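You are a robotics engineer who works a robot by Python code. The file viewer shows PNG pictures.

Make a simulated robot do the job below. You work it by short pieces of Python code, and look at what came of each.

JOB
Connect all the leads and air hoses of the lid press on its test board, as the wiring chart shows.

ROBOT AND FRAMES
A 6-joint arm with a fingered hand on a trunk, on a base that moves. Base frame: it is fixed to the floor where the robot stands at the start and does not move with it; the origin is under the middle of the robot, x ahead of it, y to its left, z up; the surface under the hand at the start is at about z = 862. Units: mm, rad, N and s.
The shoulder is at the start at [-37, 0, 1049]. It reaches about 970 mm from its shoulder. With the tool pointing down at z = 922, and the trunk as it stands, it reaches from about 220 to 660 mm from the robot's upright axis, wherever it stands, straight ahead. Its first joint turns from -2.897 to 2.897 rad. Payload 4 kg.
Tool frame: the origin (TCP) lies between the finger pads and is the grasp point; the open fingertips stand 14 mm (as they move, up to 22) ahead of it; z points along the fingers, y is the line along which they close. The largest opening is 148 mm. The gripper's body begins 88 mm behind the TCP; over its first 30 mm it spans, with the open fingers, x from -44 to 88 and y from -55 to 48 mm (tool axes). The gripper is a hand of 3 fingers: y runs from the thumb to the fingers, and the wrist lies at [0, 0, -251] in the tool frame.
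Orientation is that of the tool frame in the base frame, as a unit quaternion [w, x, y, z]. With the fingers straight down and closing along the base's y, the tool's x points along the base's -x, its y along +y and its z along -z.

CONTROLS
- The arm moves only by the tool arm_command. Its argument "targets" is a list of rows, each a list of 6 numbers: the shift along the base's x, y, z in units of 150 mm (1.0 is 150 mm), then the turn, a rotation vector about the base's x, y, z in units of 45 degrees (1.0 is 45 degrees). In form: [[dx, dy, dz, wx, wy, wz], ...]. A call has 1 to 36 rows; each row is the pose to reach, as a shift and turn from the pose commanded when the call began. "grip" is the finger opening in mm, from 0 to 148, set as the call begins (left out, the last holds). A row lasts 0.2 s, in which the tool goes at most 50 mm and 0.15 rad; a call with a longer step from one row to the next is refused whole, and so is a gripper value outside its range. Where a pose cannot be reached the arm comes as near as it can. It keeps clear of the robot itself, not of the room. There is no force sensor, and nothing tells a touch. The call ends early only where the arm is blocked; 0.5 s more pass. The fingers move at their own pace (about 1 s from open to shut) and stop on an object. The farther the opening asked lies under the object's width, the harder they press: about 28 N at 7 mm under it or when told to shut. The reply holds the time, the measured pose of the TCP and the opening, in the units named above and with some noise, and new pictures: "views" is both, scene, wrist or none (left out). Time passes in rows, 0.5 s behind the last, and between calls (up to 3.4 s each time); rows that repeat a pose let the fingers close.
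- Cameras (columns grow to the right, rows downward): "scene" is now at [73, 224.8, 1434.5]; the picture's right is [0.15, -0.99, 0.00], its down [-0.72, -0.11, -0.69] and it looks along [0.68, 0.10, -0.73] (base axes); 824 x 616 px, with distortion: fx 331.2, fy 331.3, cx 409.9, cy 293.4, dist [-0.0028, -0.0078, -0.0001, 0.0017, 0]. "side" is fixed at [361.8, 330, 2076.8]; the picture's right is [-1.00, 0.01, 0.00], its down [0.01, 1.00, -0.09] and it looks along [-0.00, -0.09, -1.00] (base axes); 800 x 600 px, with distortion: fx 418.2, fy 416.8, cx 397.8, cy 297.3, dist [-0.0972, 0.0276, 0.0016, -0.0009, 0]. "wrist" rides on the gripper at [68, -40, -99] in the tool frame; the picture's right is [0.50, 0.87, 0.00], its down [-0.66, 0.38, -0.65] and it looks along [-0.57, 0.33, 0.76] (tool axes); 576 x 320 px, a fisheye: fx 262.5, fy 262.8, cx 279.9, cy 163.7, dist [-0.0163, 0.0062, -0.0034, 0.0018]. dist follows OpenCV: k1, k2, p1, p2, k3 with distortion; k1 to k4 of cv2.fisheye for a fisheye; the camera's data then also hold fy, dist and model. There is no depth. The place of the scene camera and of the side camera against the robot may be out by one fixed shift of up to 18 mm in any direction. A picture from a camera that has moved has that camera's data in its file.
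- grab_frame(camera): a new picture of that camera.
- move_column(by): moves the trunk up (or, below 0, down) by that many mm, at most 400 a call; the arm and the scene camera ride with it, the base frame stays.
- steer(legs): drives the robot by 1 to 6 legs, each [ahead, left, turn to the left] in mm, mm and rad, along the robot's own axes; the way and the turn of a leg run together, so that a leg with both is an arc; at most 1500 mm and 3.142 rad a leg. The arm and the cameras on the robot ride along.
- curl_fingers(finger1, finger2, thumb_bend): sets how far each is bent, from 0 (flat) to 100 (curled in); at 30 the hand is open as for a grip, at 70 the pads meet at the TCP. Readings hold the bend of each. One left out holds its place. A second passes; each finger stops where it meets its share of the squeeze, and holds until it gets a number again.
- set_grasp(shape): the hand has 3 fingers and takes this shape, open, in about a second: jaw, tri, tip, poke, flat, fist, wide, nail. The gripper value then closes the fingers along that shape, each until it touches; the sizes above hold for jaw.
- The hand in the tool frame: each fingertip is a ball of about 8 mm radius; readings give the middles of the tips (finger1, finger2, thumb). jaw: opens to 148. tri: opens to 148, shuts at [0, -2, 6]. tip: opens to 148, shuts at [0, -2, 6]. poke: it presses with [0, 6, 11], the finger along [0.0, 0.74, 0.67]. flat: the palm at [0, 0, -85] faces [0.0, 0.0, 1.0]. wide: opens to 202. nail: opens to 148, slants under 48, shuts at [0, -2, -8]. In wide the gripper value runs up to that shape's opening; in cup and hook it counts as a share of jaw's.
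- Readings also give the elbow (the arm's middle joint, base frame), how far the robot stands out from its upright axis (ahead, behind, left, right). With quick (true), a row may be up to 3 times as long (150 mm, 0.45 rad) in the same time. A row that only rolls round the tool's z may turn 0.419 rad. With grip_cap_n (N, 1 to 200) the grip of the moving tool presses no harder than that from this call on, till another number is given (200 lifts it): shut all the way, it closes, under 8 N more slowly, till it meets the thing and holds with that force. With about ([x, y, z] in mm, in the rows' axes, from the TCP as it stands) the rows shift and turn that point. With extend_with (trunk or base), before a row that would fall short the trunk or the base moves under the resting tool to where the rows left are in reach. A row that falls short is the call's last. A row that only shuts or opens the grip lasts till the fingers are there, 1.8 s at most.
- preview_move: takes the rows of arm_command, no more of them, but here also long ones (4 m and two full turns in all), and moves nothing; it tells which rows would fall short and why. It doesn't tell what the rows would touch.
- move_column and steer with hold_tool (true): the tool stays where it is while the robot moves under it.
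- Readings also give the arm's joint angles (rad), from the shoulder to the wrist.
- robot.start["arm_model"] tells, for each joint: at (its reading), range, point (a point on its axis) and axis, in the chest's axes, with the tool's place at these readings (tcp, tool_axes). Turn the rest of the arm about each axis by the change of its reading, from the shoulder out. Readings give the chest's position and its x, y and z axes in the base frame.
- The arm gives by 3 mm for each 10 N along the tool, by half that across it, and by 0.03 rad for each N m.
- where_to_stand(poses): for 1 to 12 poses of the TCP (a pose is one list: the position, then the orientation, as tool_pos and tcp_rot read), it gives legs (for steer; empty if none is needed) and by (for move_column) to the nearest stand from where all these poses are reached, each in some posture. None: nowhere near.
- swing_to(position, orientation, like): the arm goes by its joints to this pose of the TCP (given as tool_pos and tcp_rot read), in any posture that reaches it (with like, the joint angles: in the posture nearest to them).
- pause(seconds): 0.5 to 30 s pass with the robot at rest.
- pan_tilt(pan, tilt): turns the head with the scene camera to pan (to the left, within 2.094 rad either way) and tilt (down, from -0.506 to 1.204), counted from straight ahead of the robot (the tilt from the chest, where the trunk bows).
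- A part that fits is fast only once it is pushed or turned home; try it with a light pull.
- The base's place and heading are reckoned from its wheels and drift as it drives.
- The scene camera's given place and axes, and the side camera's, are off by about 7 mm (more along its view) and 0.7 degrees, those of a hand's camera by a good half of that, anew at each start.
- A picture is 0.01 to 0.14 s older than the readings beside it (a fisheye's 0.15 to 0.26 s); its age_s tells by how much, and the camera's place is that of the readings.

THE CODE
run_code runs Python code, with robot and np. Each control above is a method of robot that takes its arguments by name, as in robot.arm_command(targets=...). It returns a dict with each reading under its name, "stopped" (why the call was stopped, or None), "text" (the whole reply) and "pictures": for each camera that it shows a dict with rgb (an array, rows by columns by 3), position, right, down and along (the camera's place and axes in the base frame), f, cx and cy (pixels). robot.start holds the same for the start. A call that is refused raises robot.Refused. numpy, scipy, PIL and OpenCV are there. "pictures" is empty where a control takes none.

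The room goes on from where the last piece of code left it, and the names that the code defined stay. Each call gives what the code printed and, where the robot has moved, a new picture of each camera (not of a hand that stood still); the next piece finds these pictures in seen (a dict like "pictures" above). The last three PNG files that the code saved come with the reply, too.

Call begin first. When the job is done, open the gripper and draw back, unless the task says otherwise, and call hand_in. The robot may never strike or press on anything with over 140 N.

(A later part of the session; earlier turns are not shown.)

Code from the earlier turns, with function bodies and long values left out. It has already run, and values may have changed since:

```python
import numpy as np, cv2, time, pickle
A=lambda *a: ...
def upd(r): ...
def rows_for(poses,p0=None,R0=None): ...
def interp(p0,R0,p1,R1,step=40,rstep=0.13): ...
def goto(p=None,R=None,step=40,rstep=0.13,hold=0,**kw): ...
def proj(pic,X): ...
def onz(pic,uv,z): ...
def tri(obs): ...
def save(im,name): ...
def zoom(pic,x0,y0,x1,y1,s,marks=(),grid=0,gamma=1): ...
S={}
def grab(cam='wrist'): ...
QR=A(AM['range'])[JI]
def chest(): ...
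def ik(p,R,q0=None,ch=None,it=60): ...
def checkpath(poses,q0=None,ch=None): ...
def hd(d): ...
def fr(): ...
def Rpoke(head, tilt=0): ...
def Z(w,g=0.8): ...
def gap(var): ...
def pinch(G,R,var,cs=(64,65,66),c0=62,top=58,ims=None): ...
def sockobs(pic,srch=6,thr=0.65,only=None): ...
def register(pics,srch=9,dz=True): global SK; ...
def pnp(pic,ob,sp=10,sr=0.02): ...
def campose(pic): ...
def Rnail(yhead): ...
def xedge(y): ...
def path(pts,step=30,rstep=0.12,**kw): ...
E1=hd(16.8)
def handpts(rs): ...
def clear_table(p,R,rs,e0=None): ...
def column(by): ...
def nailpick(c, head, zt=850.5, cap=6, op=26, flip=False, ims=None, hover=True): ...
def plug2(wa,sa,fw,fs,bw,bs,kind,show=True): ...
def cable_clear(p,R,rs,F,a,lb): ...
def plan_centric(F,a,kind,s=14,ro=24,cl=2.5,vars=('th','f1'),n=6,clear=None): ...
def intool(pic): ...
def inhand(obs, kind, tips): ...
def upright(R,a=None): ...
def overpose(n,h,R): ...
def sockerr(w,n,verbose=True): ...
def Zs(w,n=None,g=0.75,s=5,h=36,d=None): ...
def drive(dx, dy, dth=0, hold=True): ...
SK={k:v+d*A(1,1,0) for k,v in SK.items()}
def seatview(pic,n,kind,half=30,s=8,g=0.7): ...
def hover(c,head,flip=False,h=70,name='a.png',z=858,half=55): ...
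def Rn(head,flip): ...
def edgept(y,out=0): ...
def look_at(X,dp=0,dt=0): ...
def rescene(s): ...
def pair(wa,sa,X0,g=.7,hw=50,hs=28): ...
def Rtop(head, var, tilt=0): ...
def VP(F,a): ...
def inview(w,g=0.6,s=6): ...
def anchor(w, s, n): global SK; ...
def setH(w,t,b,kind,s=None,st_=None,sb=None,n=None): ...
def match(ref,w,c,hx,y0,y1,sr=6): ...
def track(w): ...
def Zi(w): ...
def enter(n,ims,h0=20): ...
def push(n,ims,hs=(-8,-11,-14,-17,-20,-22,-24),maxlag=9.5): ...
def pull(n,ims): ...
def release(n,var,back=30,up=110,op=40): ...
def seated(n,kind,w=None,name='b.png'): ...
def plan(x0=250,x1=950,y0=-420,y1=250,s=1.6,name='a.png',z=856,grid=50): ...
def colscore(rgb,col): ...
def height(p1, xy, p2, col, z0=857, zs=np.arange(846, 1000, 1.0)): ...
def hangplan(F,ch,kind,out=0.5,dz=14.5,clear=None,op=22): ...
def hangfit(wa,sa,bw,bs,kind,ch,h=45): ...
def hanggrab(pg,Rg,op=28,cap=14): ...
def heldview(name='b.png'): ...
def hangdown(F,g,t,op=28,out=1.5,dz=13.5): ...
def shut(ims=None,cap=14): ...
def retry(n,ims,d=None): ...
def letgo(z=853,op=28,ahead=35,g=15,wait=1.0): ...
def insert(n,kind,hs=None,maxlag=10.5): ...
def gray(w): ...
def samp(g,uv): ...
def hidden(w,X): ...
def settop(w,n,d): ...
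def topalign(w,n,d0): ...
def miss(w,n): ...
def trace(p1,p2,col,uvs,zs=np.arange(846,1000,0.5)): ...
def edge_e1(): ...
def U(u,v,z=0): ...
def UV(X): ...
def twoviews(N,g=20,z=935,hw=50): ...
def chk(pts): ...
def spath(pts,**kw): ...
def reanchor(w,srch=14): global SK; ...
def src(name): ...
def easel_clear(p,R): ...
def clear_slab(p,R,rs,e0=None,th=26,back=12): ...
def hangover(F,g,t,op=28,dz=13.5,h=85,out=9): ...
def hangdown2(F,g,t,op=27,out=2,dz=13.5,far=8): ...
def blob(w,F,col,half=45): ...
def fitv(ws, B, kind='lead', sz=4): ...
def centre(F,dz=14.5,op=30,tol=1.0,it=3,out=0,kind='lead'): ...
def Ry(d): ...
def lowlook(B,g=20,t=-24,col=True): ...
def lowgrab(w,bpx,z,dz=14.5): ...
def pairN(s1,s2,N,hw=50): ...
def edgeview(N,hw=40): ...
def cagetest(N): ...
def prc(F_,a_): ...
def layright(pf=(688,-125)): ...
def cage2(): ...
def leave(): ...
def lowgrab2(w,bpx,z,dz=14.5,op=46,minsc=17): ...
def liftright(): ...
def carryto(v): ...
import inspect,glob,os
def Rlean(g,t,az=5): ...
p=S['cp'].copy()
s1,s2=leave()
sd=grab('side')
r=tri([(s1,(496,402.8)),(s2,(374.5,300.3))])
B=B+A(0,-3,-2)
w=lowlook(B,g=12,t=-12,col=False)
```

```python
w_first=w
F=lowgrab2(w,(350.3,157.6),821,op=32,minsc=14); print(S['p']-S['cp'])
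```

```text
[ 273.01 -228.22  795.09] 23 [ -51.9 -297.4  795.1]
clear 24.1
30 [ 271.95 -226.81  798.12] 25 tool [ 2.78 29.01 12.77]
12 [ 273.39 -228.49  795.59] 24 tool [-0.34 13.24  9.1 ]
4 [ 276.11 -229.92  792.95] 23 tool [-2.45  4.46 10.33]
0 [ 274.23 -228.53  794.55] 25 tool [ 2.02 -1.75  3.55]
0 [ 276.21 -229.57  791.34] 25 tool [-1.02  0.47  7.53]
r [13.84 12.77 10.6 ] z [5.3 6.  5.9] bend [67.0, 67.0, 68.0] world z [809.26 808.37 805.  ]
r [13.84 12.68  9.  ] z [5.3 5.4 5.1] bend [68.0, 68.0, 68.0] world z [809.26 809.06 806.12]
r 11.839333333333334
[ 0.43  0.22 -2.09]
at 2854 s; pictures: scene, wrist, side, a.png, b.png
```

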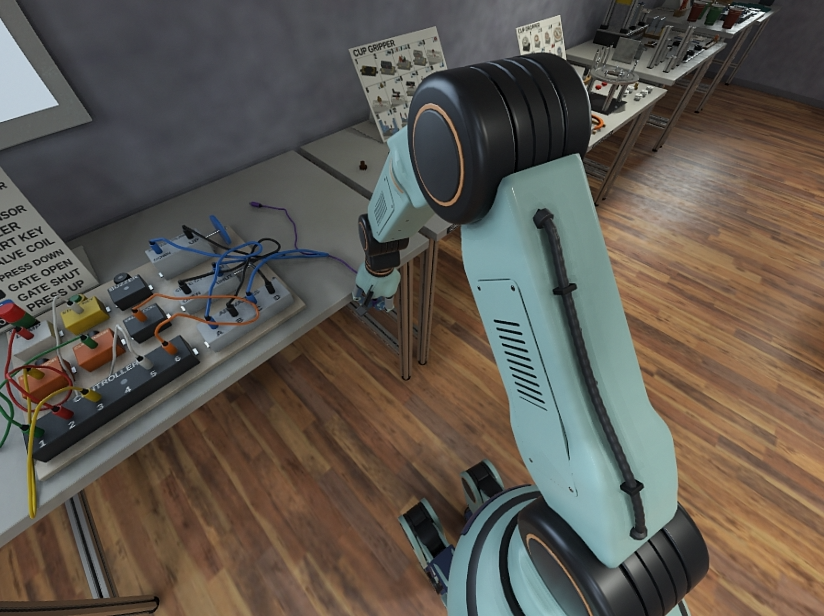

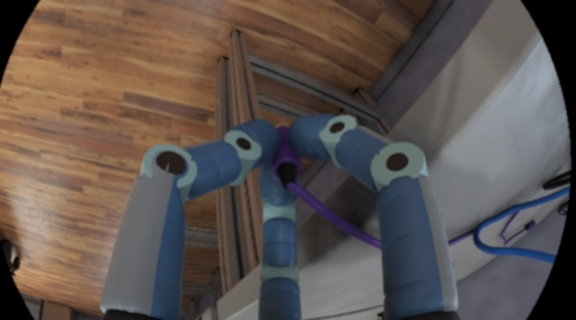

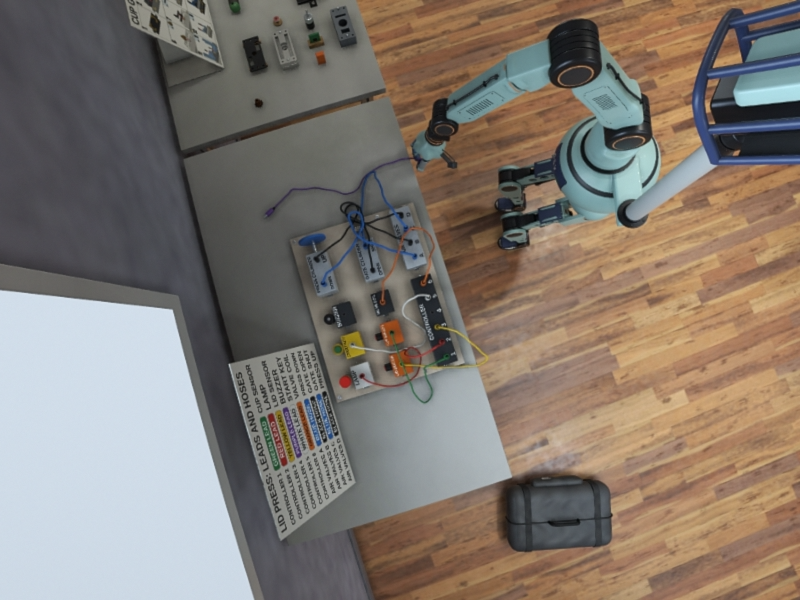

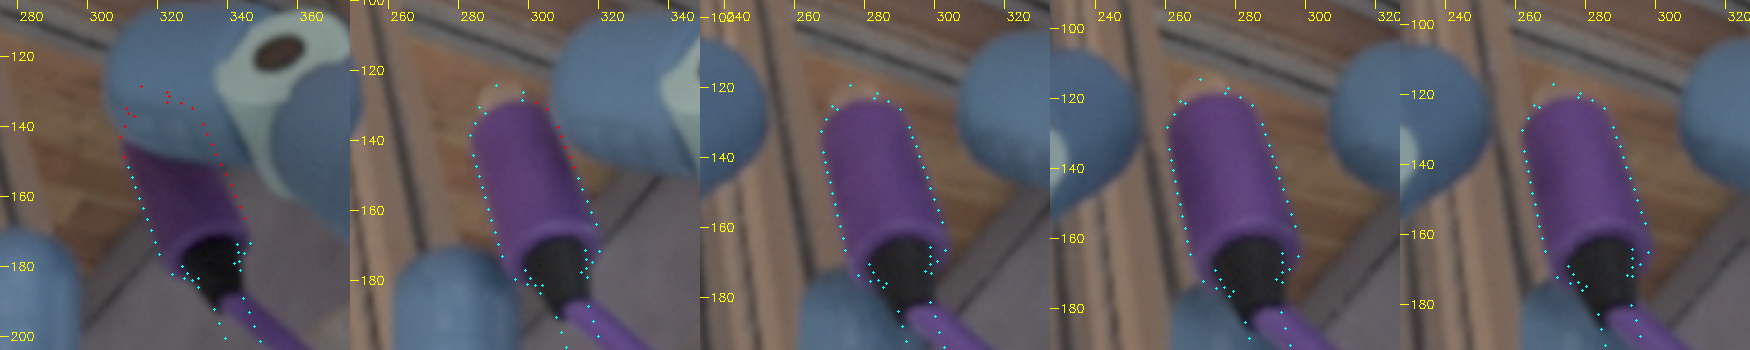

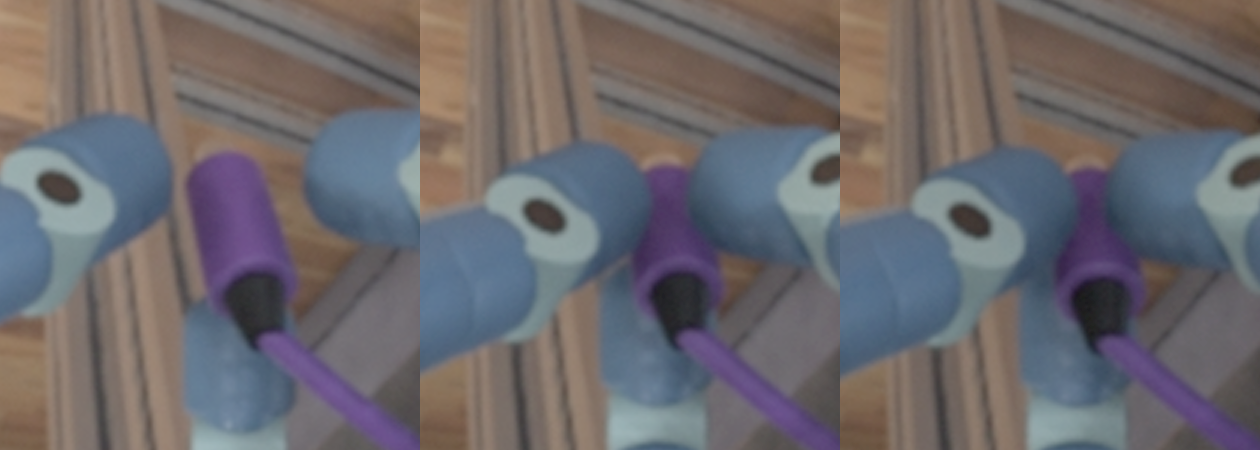

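```python
R=S['cR'].copy(); p=S['cp'].copy()
spath([(p-6*E1+A(0,-6,30),R),(p+A(0,-30,100),R),(A(310,-262,1020),Rtop(10,'th',-10))],step=14)
b=S['r']['robot x, y, heading']; drive(-68-b[0],-172-b[1])
spath([(A(440,-228,1190),Rtop(10,'th',-18))],step=16); goto(hold=2)
sd=grab('side'); save(zoom(sd,240,100,440,260,4.5,grid=20,gamma=0.8),'a.png')
```

```text
[-68.2, -176.6, -0.011] [306.2, -265.6, 1018.8] [0.276, -0.096, 0.0, 2.051, 0.164, 0.86, -0.552]
at 2866 s; pictures: scene, wrist, side, a.png
```

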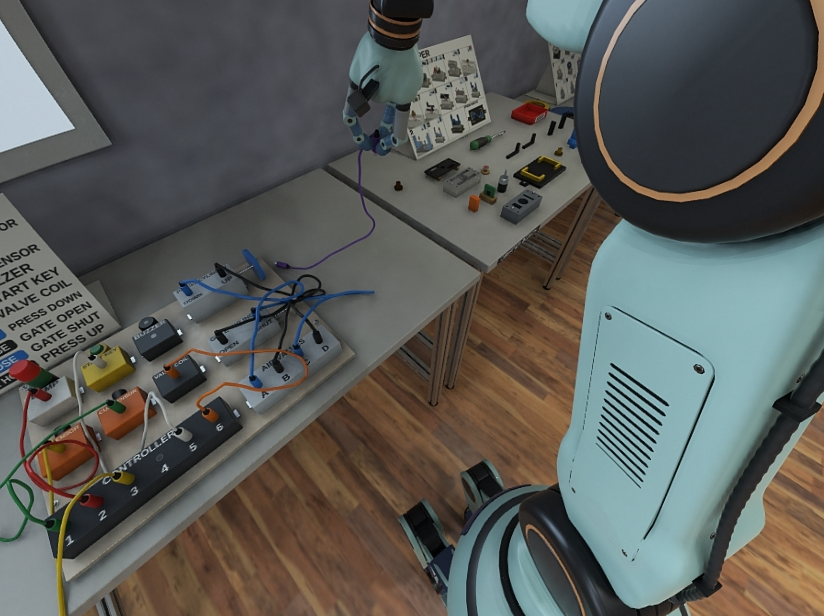

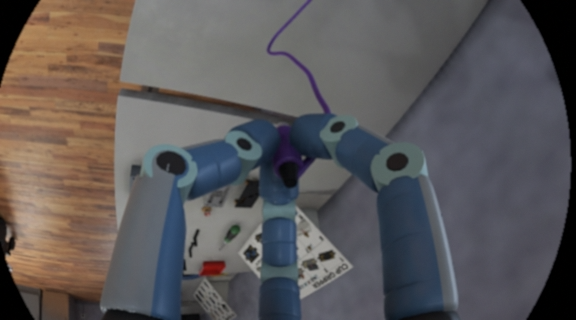

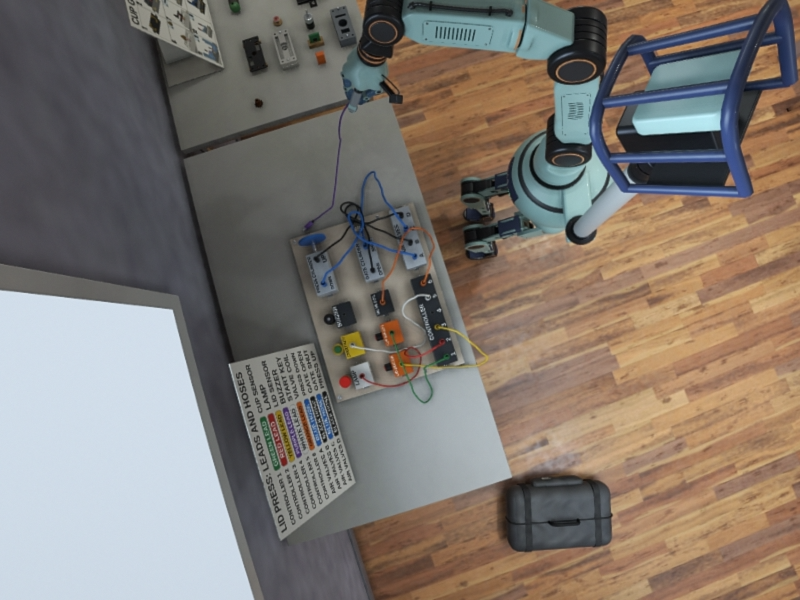

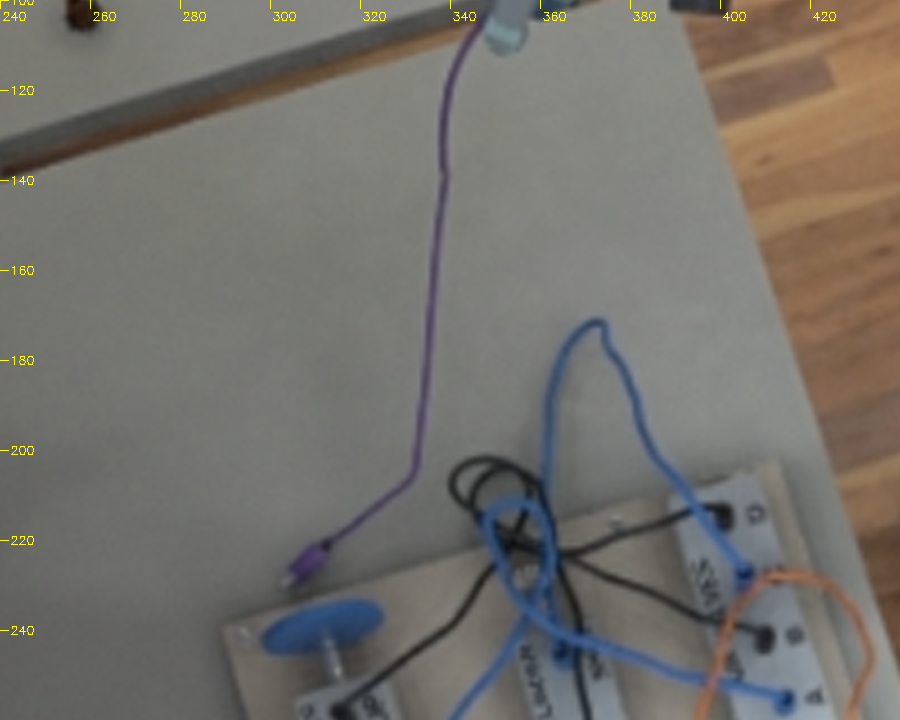

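```python
b=S['r']['robot x, y, heading']; drive(70-b[0],-150-b[1],hold=False)
R=Rtop(10,'th',-28)
spath([(A(585,-170,1290),Rtop(10,'th',-25)),(A(550,-170,1375),R),(A(510,-180,1415),R)],step=12); goto(hold=3); fr()
s=grab('scene'); sd=grab('side'); save(zoom(sd,240,40,440,260,4,grid=20,gamma=0.8),'a.png')
```

```text
[72.3, -149.6, -0.013] [578.9, -200.1, 1191.5] [0.147, 0.065, 0.0, 1.353, 0.129, 1.25, -0.346]
r [13.84 12.68  9.  ] z [5.3 5.4 5.1] bend [67.0, 68.0, 68.0] world z [1413.47 1413.26 1406.27]
at 2875 s; pictures: scene, wrist, side, a.png
```

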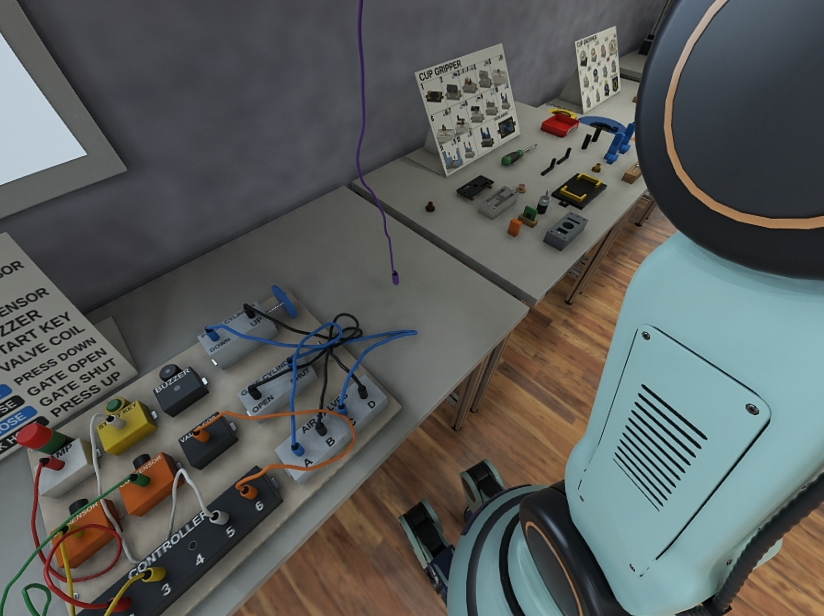

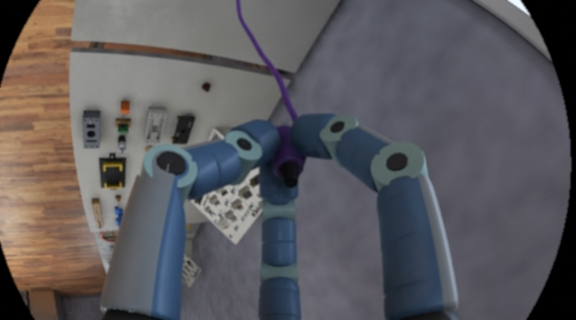

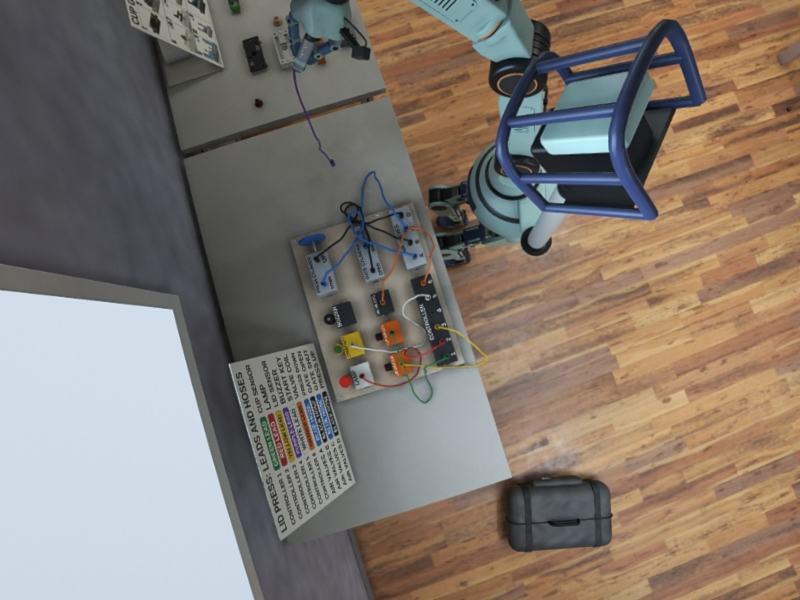

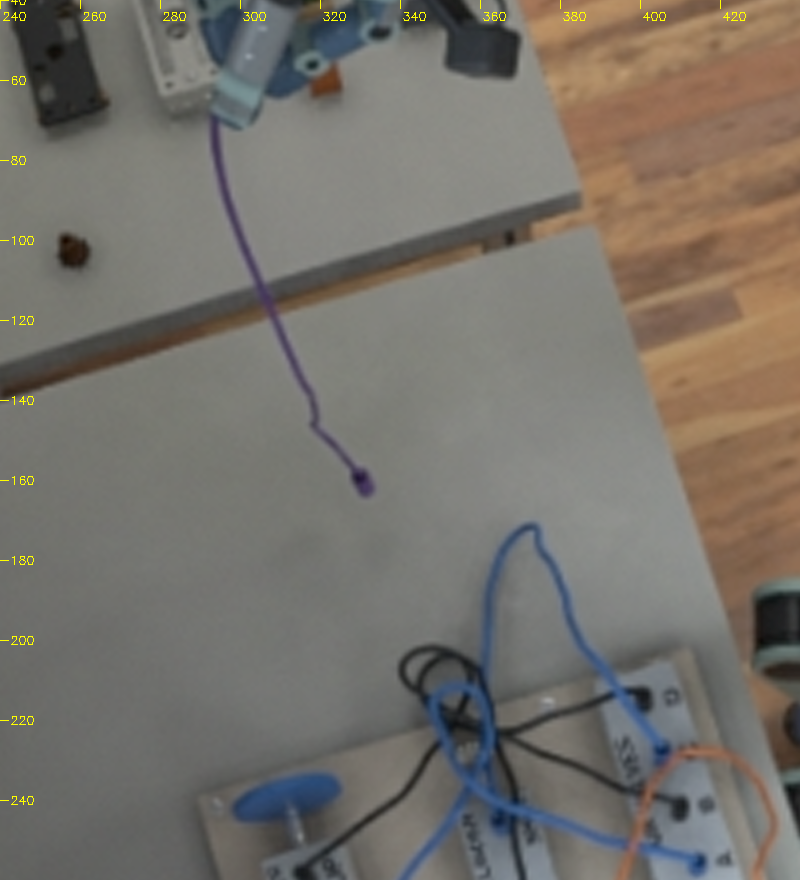

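```python
print(UV(SK['BUZZ']),UV(SK['C5']),UV(SK['C6']),UV(SK['COIL']))
v=118; carryto(v)
spath([(U(-80,v,1250),Rtop(10,'th',-20)),(U(-70,v,1150),Rtop(-20,'th',-8)),(U(-40,v+20,1140),Rtop(-80,'th',-4)),(U(0,v+25,1125),Rtop(-115,'th',-4))],step=14); goto(hold=3)
print(S['r']['robot x, y, heading'],S['r']['joint angles'])
sd=grab('side'); save(zoom(sd,370,240,500,370,6,grid=20,gamma=0.8),'a.png')
```

```text
[325.5  93.1 892.8] [ 86.5 123.1 897.4] [ 85.7  80.2 897.3] [210.7  95.4 892.4]
[50.6, -214.6, -0.012] [488.3, -244.5, 1411.9] [0.185, -0.021, 0.0, 0.822, 0.199, 1.693, -0.288]
[-203.2, -218.1, -0.01] [234.7, -243.8, 1414.4] [0.185, -0.021, 0.0, 0.822, 0.199, 1.693, -0.288]
[ -93.1 -301.2 1414.4]
[-220.3, 174.7, -0.009] [127.2, 164.5, 1413.3] [0.175, -0.293, 0.0, 1.14, 0.195, 1.651, -0.286]
[ -78.   120.7 1413.3]
[-220.3, 174.9, -0.009] [-0.136, 0.031, 0.0, 1.553, -0.084, 1.412, 2.145]
at 2897 s; pictures: scene, wrist, side, a.png
```

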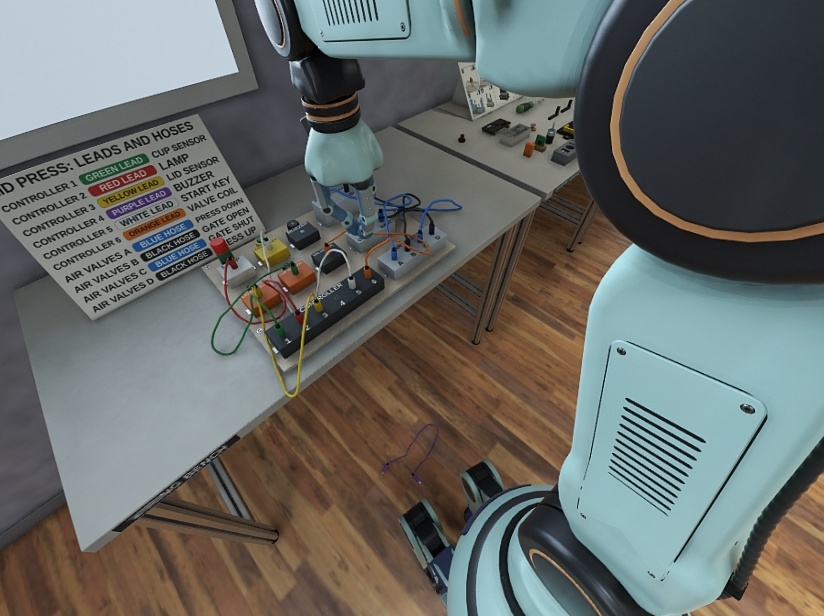

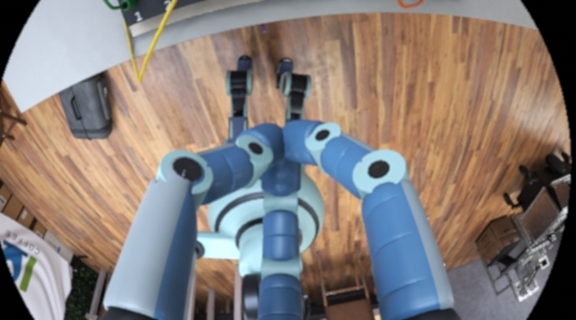

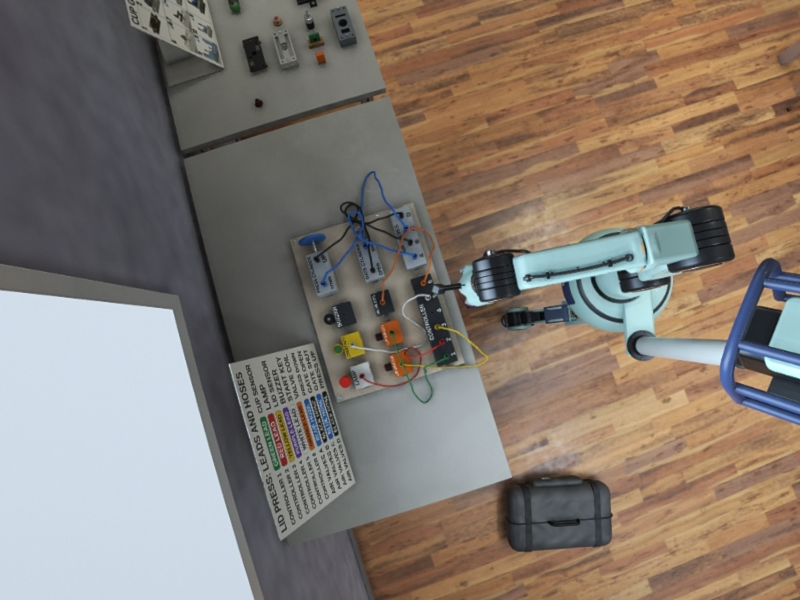

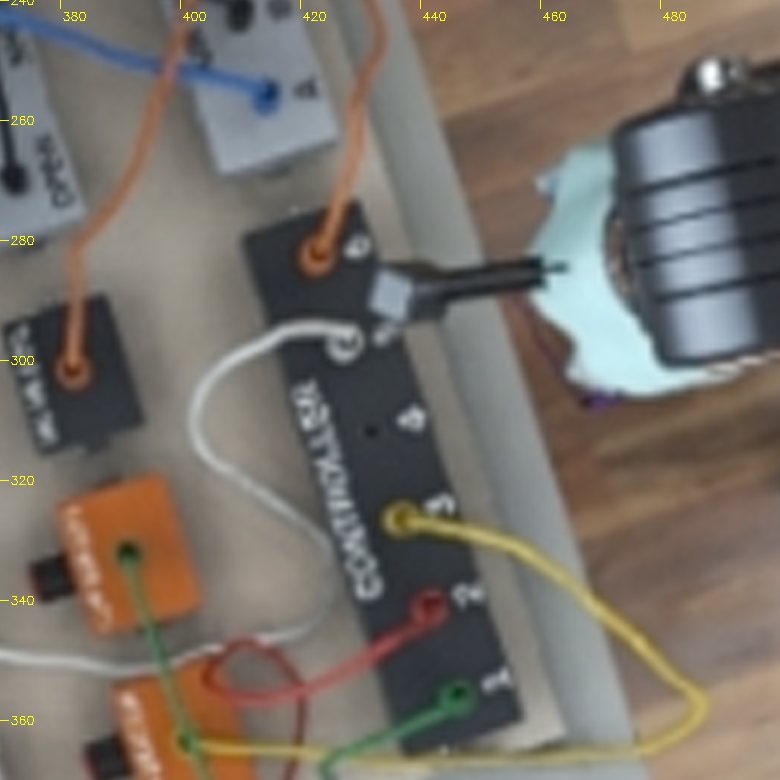

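```python
s1=grab('scene'); save(zoom(s1,370,410,460,500,9,grid=10,gamma=0.8),'a.png')
for uv in [(385,472),(418,481),(435,425),(406,456)]:
    X=onz(s1,uv,5); print(uv,X.round(0),UV(X))
drive(-250,0,hold=False)
am=robot.start['arm_model']; print(am)
print(S['r']['stands out'],S['r']['chest position'],S['r']['trunk travel left (down, up)'])
```

```text
(385, 472) [115. 285.   5.] [-55.  239.9   5. ]
(418, 481) [ 24. 191.   5.] [-169.6  175.8    5. ]
(435, 425) [166.  20.   5.] [-82.5 -29.2   5. ]
(406, 456) [123. 186.   5.] [-75.5 142.4   5. ]
[-464.2, 174.7, -0.01] [-49.8, 207.6, 1125.2] [-0.136, 0.031, 0.0, 1.553, -0.084, 1.412, 2.143]
{'at': [-0.08744, -0.18466, 0.0, 1.76016, -0.01588, 1.38684, -1.48178], 'range': [[-2.86234, 2.86234], [-1.46608, 2.05949], [0.0, 0.0], [0.03491, 2.56563], [-2.86234, 2.86234], [-2.00713, 2.00713], [-3.00197, 3.00197]], 'point': [[30.0, 0.0, -167.5], [30.0, 0.0, 0.0], [9.5, -1.8, 110.4], [-1.3, -2.7, 375.0], [109.1, 6.9, 412.5], [343.2, 27.5, 411.4], [355.7, 27.5, 342.6]], 'axis': [[0.0, 0.0, -1.0], [-0.0874, 0.9962, 0.0], [0.0, 0.0, 0.0], [-0.0874, 0.9962, 0.0], [0.9962, 0.0874, -0.0047], [-0.0874, 0.996, -0.0159], [0.179, 0.0, -0.9838]], 'slides': [False, False, False, False, False, False, False], 'tcp': [388.1, 27.5, 164.8], 'tool_axes': [[-0.9838, 0.0001, -0.179], [0.0001, 1.0, 0.0], [0.179, 0.0, -0.9838]]}
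[525.0, 309.0, 357.0, 260.0] [-532.7, 175.3, 1053.3] [-198.0, 119.0]
at 2899 s; pictures: scene, wrist, side, a.png
```

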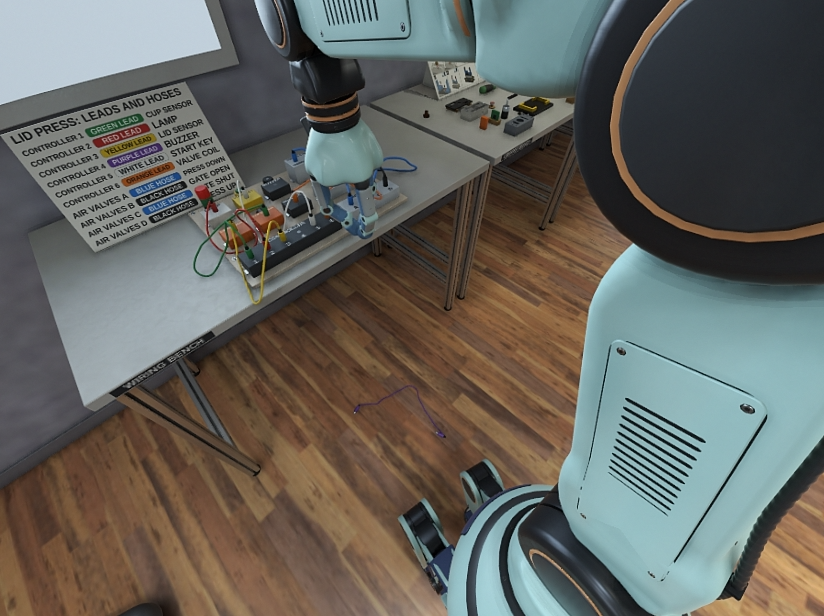

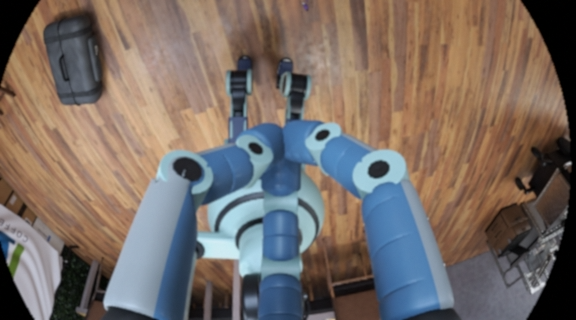

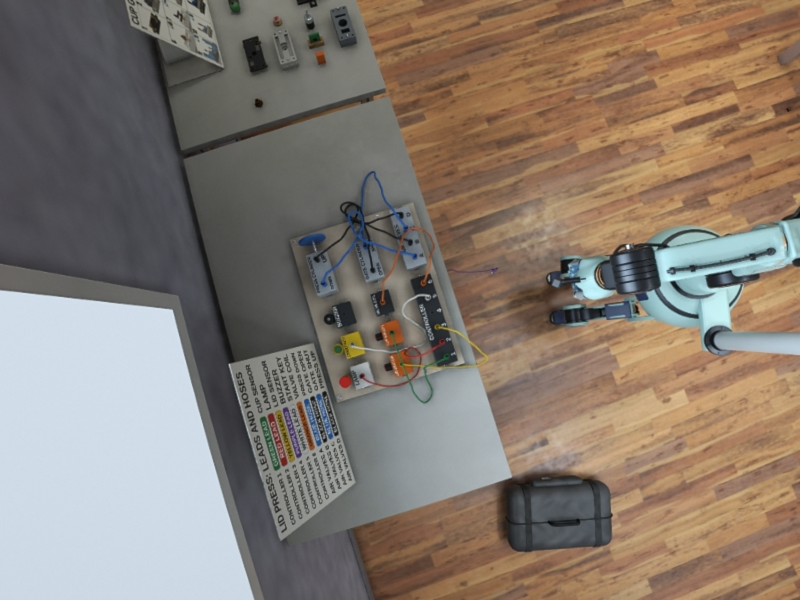

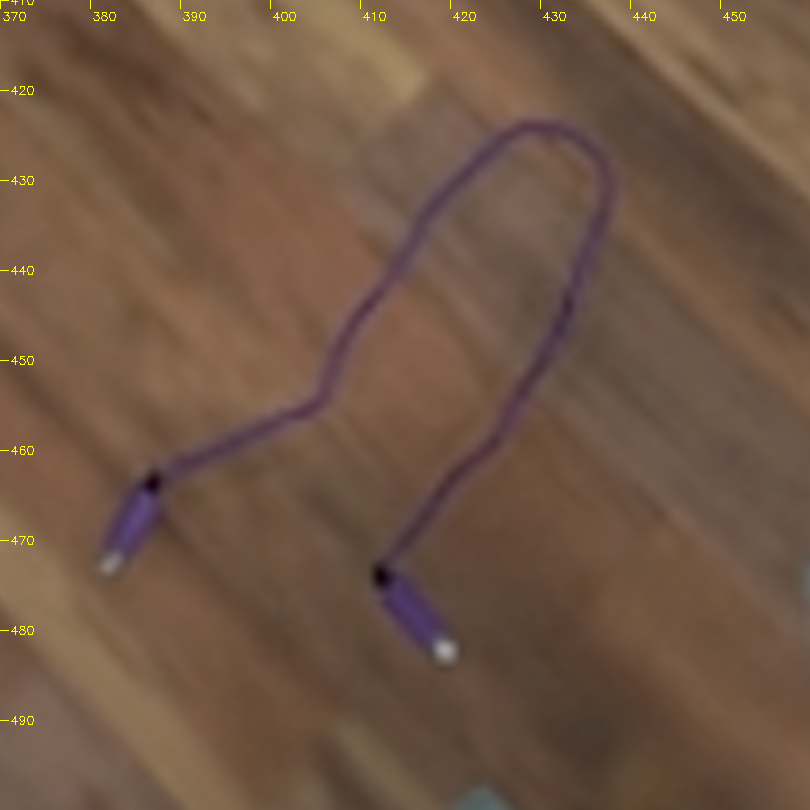

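```python
s2=grab('scene'); save(zoom(s2,340,370,460,450,8,grid=10,gamma=0.8),'a.png')
for uv in [(357,409),(385,398),(410,387),(422,402),(433,422),(441,434)]:
    X=onz(s2,uv,5); print(uv,X.round(0),UV(X))
print(S['r']['chest axes'])
from scipy.spatial.transform import Rotation as Ro
def quat(R): x,y,z,w_=Ro.from_matrix(R).as_quat(); return [w_,x,y,z]
for z in (0,10,25,50,100,200):
    try:
        r=robot.where_to_stand(poses=[[0,100,z]+quat(Rn(90,True))]); print(z,r['text'][:300])
    except Exception as e: print(z,e)
```

```text
(357, 409) [151. 276.   5.] [-22.7 221.    5. ]
(385, 398) [133. 148.   5.] [-77.2 103.4   5. ]
(410, 387) [121.  26.   5.] [-124.   -10.1    5. ]
(422, 402) [34. 16.  5.] [-210.1    5.3    5. ]
(433, 422) [-63.  21.   5.] [-301.7   38.8    5. ]
(441, 434) [-121.   20.    5.] [-357.8   53.9    5. ]
[[0.9837, -0.0117, -0.1793], [0.0119, 0.9999, 0.0], [0.1793, -0.0021, 0.9838]]
0 legs: None
by: None
10 legs: None
by: None
25 legs: None
by: None
50 legs: None
by: None
100 legs: [[225.0, 75.0, 0.0]]
by: -100.0
200 legs: [[225.0, 0.0, 0.0]]
by: -100.0
at 2899 s; pictures: scene, wrist, side, a.png
```

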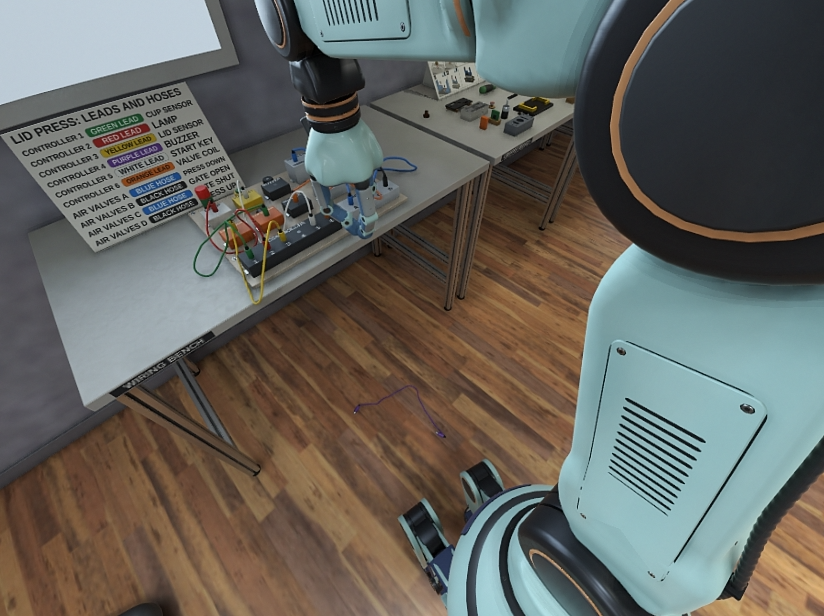

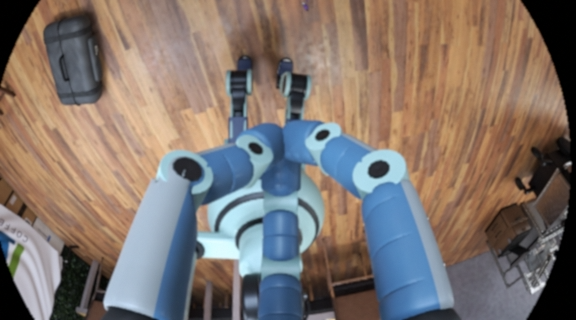

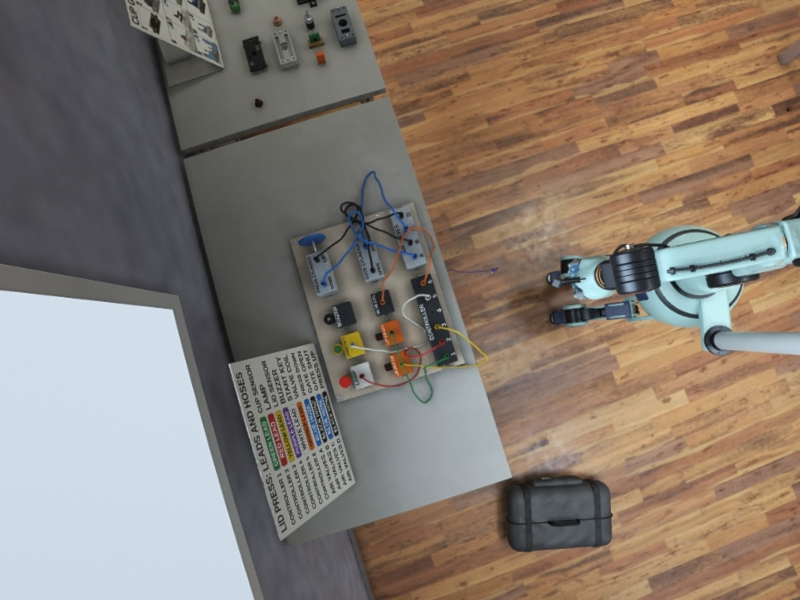

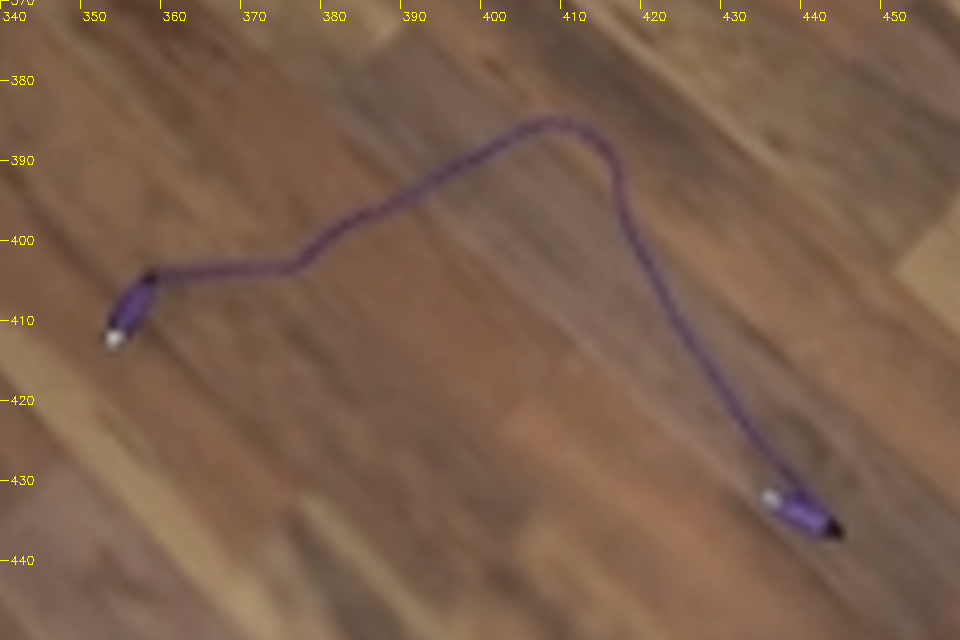

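```python
drive(-120,0,hold=False)
b=S['r']['robot x, y, heading']
spath([(A(b[0]+470,b[1]-10,1000),Rtop(-40,'th',0)),(A(b[0]+520,b[1]-10,880),Rtop(10,'th',-8))],step=25)
column(S['r']['trunk travel left (down, up)'][0])
print(S['r']['chest position'],S['r']['chest axes'],S['r']['trunk travel left (down, up)'],S['r']['robot x, y, heading'],S['r']['stands out'])
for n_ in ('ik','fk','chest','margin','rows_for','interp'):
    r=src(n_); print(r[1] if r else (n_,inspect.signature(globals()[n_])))
```

```text
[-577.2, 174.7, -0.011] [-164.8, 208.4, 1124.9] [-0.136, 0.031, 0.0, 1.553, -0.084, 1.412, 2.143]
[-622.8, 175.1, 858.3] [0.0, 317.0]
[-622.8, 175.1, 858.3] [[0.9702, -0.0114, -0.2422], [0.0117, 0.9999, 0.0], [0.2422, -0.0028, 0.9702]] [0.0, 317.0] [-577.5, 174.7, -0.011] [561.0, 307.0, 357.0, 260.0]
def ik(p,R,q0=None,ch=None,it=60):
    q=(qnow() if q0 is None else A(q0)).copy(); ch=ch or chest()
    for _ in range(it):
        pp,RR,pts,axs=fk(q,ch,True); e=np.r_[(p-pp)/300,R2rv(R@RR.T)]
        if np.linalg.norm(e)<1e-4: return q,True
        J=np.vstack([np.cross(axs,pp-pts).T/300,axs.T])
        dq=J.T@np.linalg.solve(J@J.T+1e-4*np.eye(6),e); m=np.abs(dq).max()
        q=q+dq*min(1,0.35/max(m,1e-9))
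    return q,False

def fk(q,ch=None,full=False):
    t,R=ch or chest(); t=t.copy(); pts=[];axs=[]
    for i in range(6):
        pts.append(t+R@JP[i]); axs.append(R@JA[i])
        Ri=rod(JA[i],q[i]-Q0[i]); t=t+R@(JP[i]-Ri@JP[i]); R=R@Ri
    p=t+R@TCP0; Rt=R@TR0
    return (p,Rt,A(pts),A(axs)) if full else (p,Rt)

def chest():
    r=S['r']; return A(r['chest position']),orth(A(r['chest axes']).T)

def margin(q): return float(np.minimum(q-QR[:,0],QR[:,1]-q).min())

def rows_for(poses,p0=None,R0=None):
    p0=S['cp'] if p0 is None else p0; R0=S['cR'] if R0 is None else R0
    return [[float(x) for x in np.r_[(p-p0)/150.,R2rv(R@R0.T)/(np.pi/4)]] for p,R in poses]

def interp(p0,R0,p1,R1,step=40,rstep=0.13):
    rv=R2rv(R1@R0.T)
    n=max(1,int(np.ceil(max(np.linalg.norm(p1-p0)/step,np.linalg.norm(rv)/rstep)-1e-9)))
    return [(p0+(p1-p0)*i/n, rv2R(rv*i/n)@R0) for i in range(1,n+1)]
at 2909 s; pictures: scene, wrist, side
```

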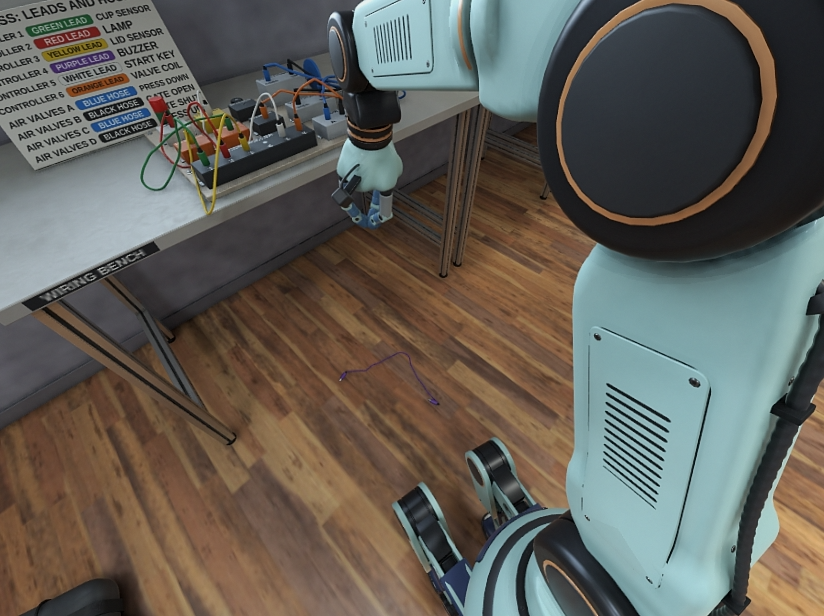

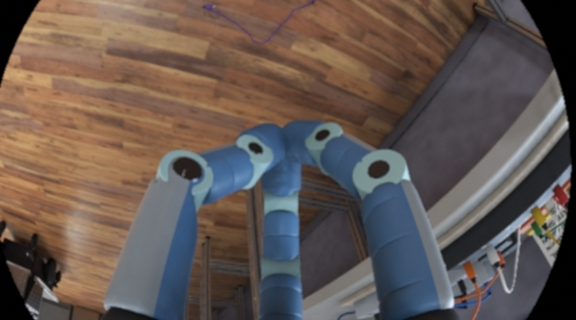

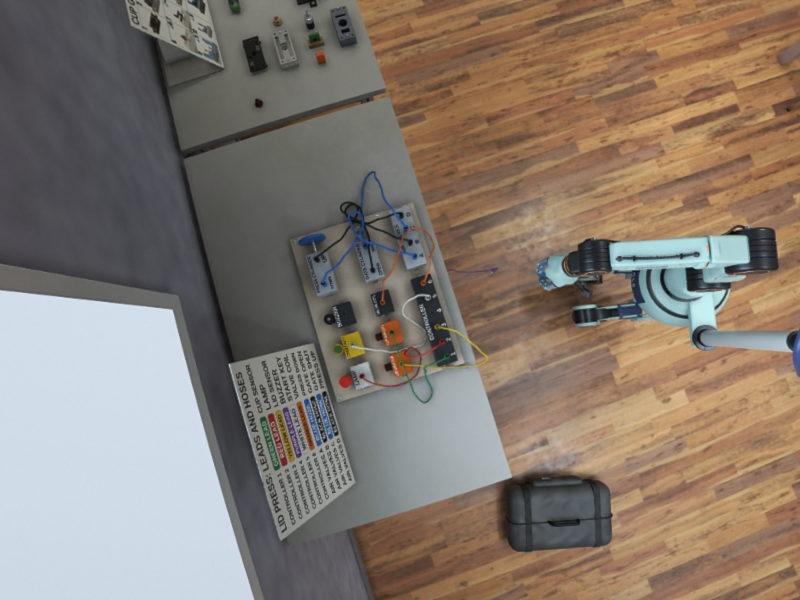

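```python
print(QR.T)
b=A(S['r']['robot x, y, heading']); ch=chest()
def lowest(az,r,g=None):
    g=az if g is None else g
    R=Rpoke(g,0); best=None; q=A([-np.radians(az),1.9,0.9,0.0,0.3,0.0])
    for z in np.arange(120,-45,-3):
        p=A(b[0],b[1],0)+r*hd(az)+A(0,0,z)
        q2,ok=ik(p,R,q,ch,100)
        if not ok: break
        q=q2
        if min(q[1]-QR[1,0],QR[1,1]-q[1],q[2]-QR[2,0])>=0: best=(z,q.copy())
    return best
for az in (0,-20,-30,-40,-50,-60,30,45):
    print(az,[(r,(lambda x: None if x is None else int(x[0]))(lowest(az,r))) for r in (180,220,260,300,340,380,420)])
```

```text
[[-2.86 -1.47  0.03 -2.86 -2.01 -3.  ]
 [ 2.86  2.06  2.57  2.86  2.01  3.  ]]
0 [(180, -21), (220, -24), (260, -24), (300, -18), (340, 57), (380, 6), (420, 27)]
-20 [(180, -18), (220, -21), (260, -21), (300, -18), (340, -9), (380, 6), (420, 27)]
-30 [(180, -15), (220, -21), (260, -21), (300, -15), (340, -6), (380, 9), (420, 27)]
-40 [(180, -12), (220, -15), (260, -15), (300, -12), (340, -3), (380, 9), (420, 30)]
-50 [(180, -6), (220, -9), (260, -12), (300, -9), (340, 0), (380, 12), (420, 30)]
-60 [(180, 0), (220, -3), (260, -6), (300, -3), (340, 6), (380, 18), (420, 33)]
30 [(180, -15), (220, -18), (260, -18), (300, -15), (340, -6), (380, 9), (420, 30)]
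45 [(180, -9), (220, -12), (260, -12), (300, -9), (340, 0), (380, 12), (420, 30)]
at 2909 s; pictures: none, as the robot has not moved
```

```python
def fp(az,r,z): b=S['r']['robot x, y, heading']; return A(b[0],b[1],z)+r*hd(az+np.degrees(b[2]))
def prev(pts): return robot.preview_move(targets=rows_for(pts))['text']
for az,r in ((0,330),(-30,320),(-45,300),(-55,280),(45,300)):
    g=az; R=Rpoke(g,0)
    pts=[(fp(az,520,700),R),(fp(az,480,400),R),(fp(az,400,200),R),(fp(az,r,100),R),(fp(az,r,60),R),(fp(az,r,30),R),(fp(az,r,14),R),(fp(az,r,0),R)]
    print(az,r,prev(pts)[:900]); print()
```

```text
0 330 every row is in reach
fingertips at the last pose, as now bent (base frame): [[-243.0, 177.0, -8.0], [-244.0, 165.0, -8.0], [-252.0, 171.0, -8.0]]

-30 320 every row is in reach
fingertips at the last pose, as now bent (base frame): [[-295.0, 14.0, -8.0], [-302.0, 4.0, -8.0], [-306.0, 13.0, -8.0]]

-45 300 would fall short: row 5, 6, 7, 8 (row 5: the arm would meet the robot's body; short by 5.0 mm and 0.0 rad; no clear posture reaches the last pose from here; with extend_with the robot looks for a place from which the rows are in reach)
fingertips at the last pose, as now bent (base frame): [[-360.0, -39.0, -8.0], [-369.0, -47.0, -8.0], [-371.0, -37.0, -8.0]]

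-55 280 would fall short: row 5, 6, 7, 8 (row 5: the arm would meet the robot's body; short by 32.0 mm and 0.0 rad; no clear posture reaches the last pose from here; with extend_with the robot looks for a place from which the rows are in reach)
fingertips at the last pose, as now bent (base frame): [[-412.0, -57.0, -8.0], [-422.0, -63.0, -8.0], [-422.0, -53.0, -8.0]]

45 300 would fall short: row 5, 6, 7, 8 (row 5: the arm would meet the robot's body; short by 6.0 mm and 0.0 rad; no clear posture reaches the last pose from here; with extend_with the robot looks for a place from which the rows are in reach)
fingertips at the last pose, as now bent (base frame): [[-364.0, 392.0, -8.0], [-356.0, 383.0, -8.0], [-366.0, 381.0, -8.0]]
at 2909 s; pictures: scene, wrist, side
```

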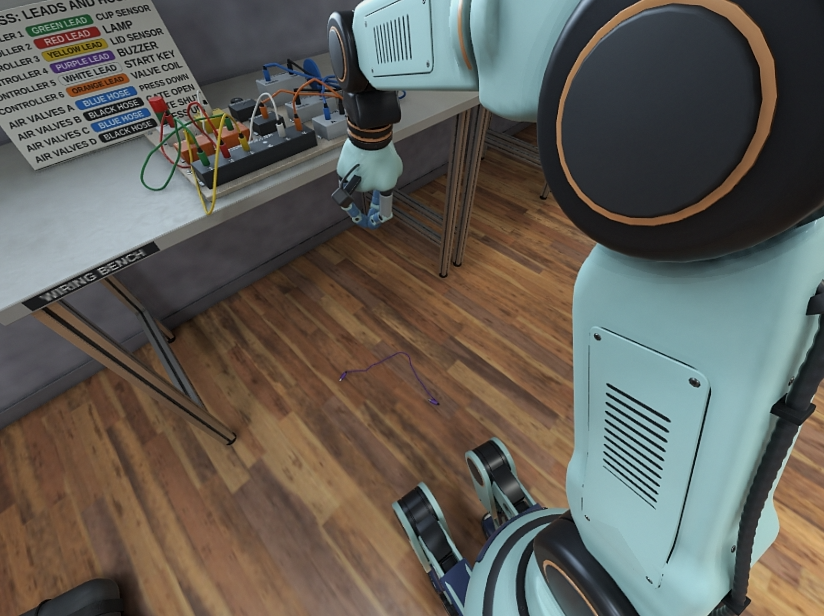

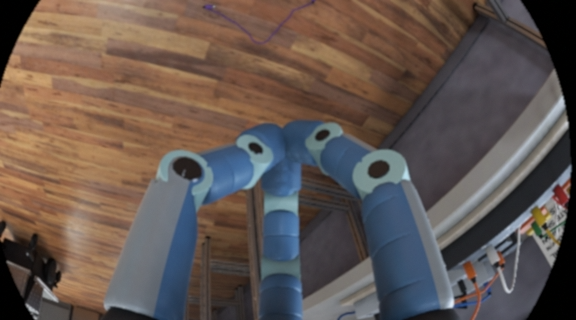

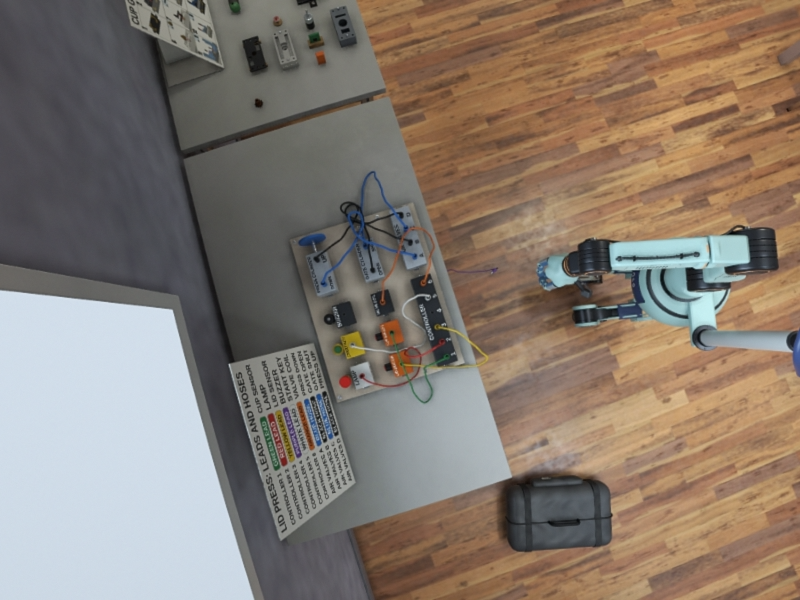

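```python
upd(robot.set_grasp(shape='nail')); goto(grip=22)
R=Rn(90,True); Rt=lambda t: Rtop(0,'th',t)
print(np.round(Rt(0)-R,3).max())
pts=[(fp(0,520,700),Rt(-6)),(fp(0,480,450),Rt(-4)),(fp(0,420,280),Rt(0)),(fp(0,370,200),R)]
ps=[];a_=(S['cp'],S['cR'])
for b_ in pts: ps+=interp(*a_,*b_); a_=b_
ok,m,dq,qs=checkpath(ps); print(ok,m,dq); print(qs[::3].round(2))
```

```text
-0.0
True 0.6929475835834249 0.08704799121387907
[[ 0.03  0.09  1.52  0.04  1.14 -0.22]
 [ 0.01  0.19  1.69  0.02  0.89 -0.1 ]
 [-0.    0.35  1.79  0.    0.65 -0.01]
 [-0.    0.54  1.85  0.    0.42 -0.01]
 [-0.    0.77  1.82  0.    0.24 -0.01]
 [-0.    1.    1.76  0.    0.11 -0.01]
 [-0.    1.23  1.65 -0.01  0.02 -0.  ]]
at 2913 s; pictures: scene, wrist, side
```

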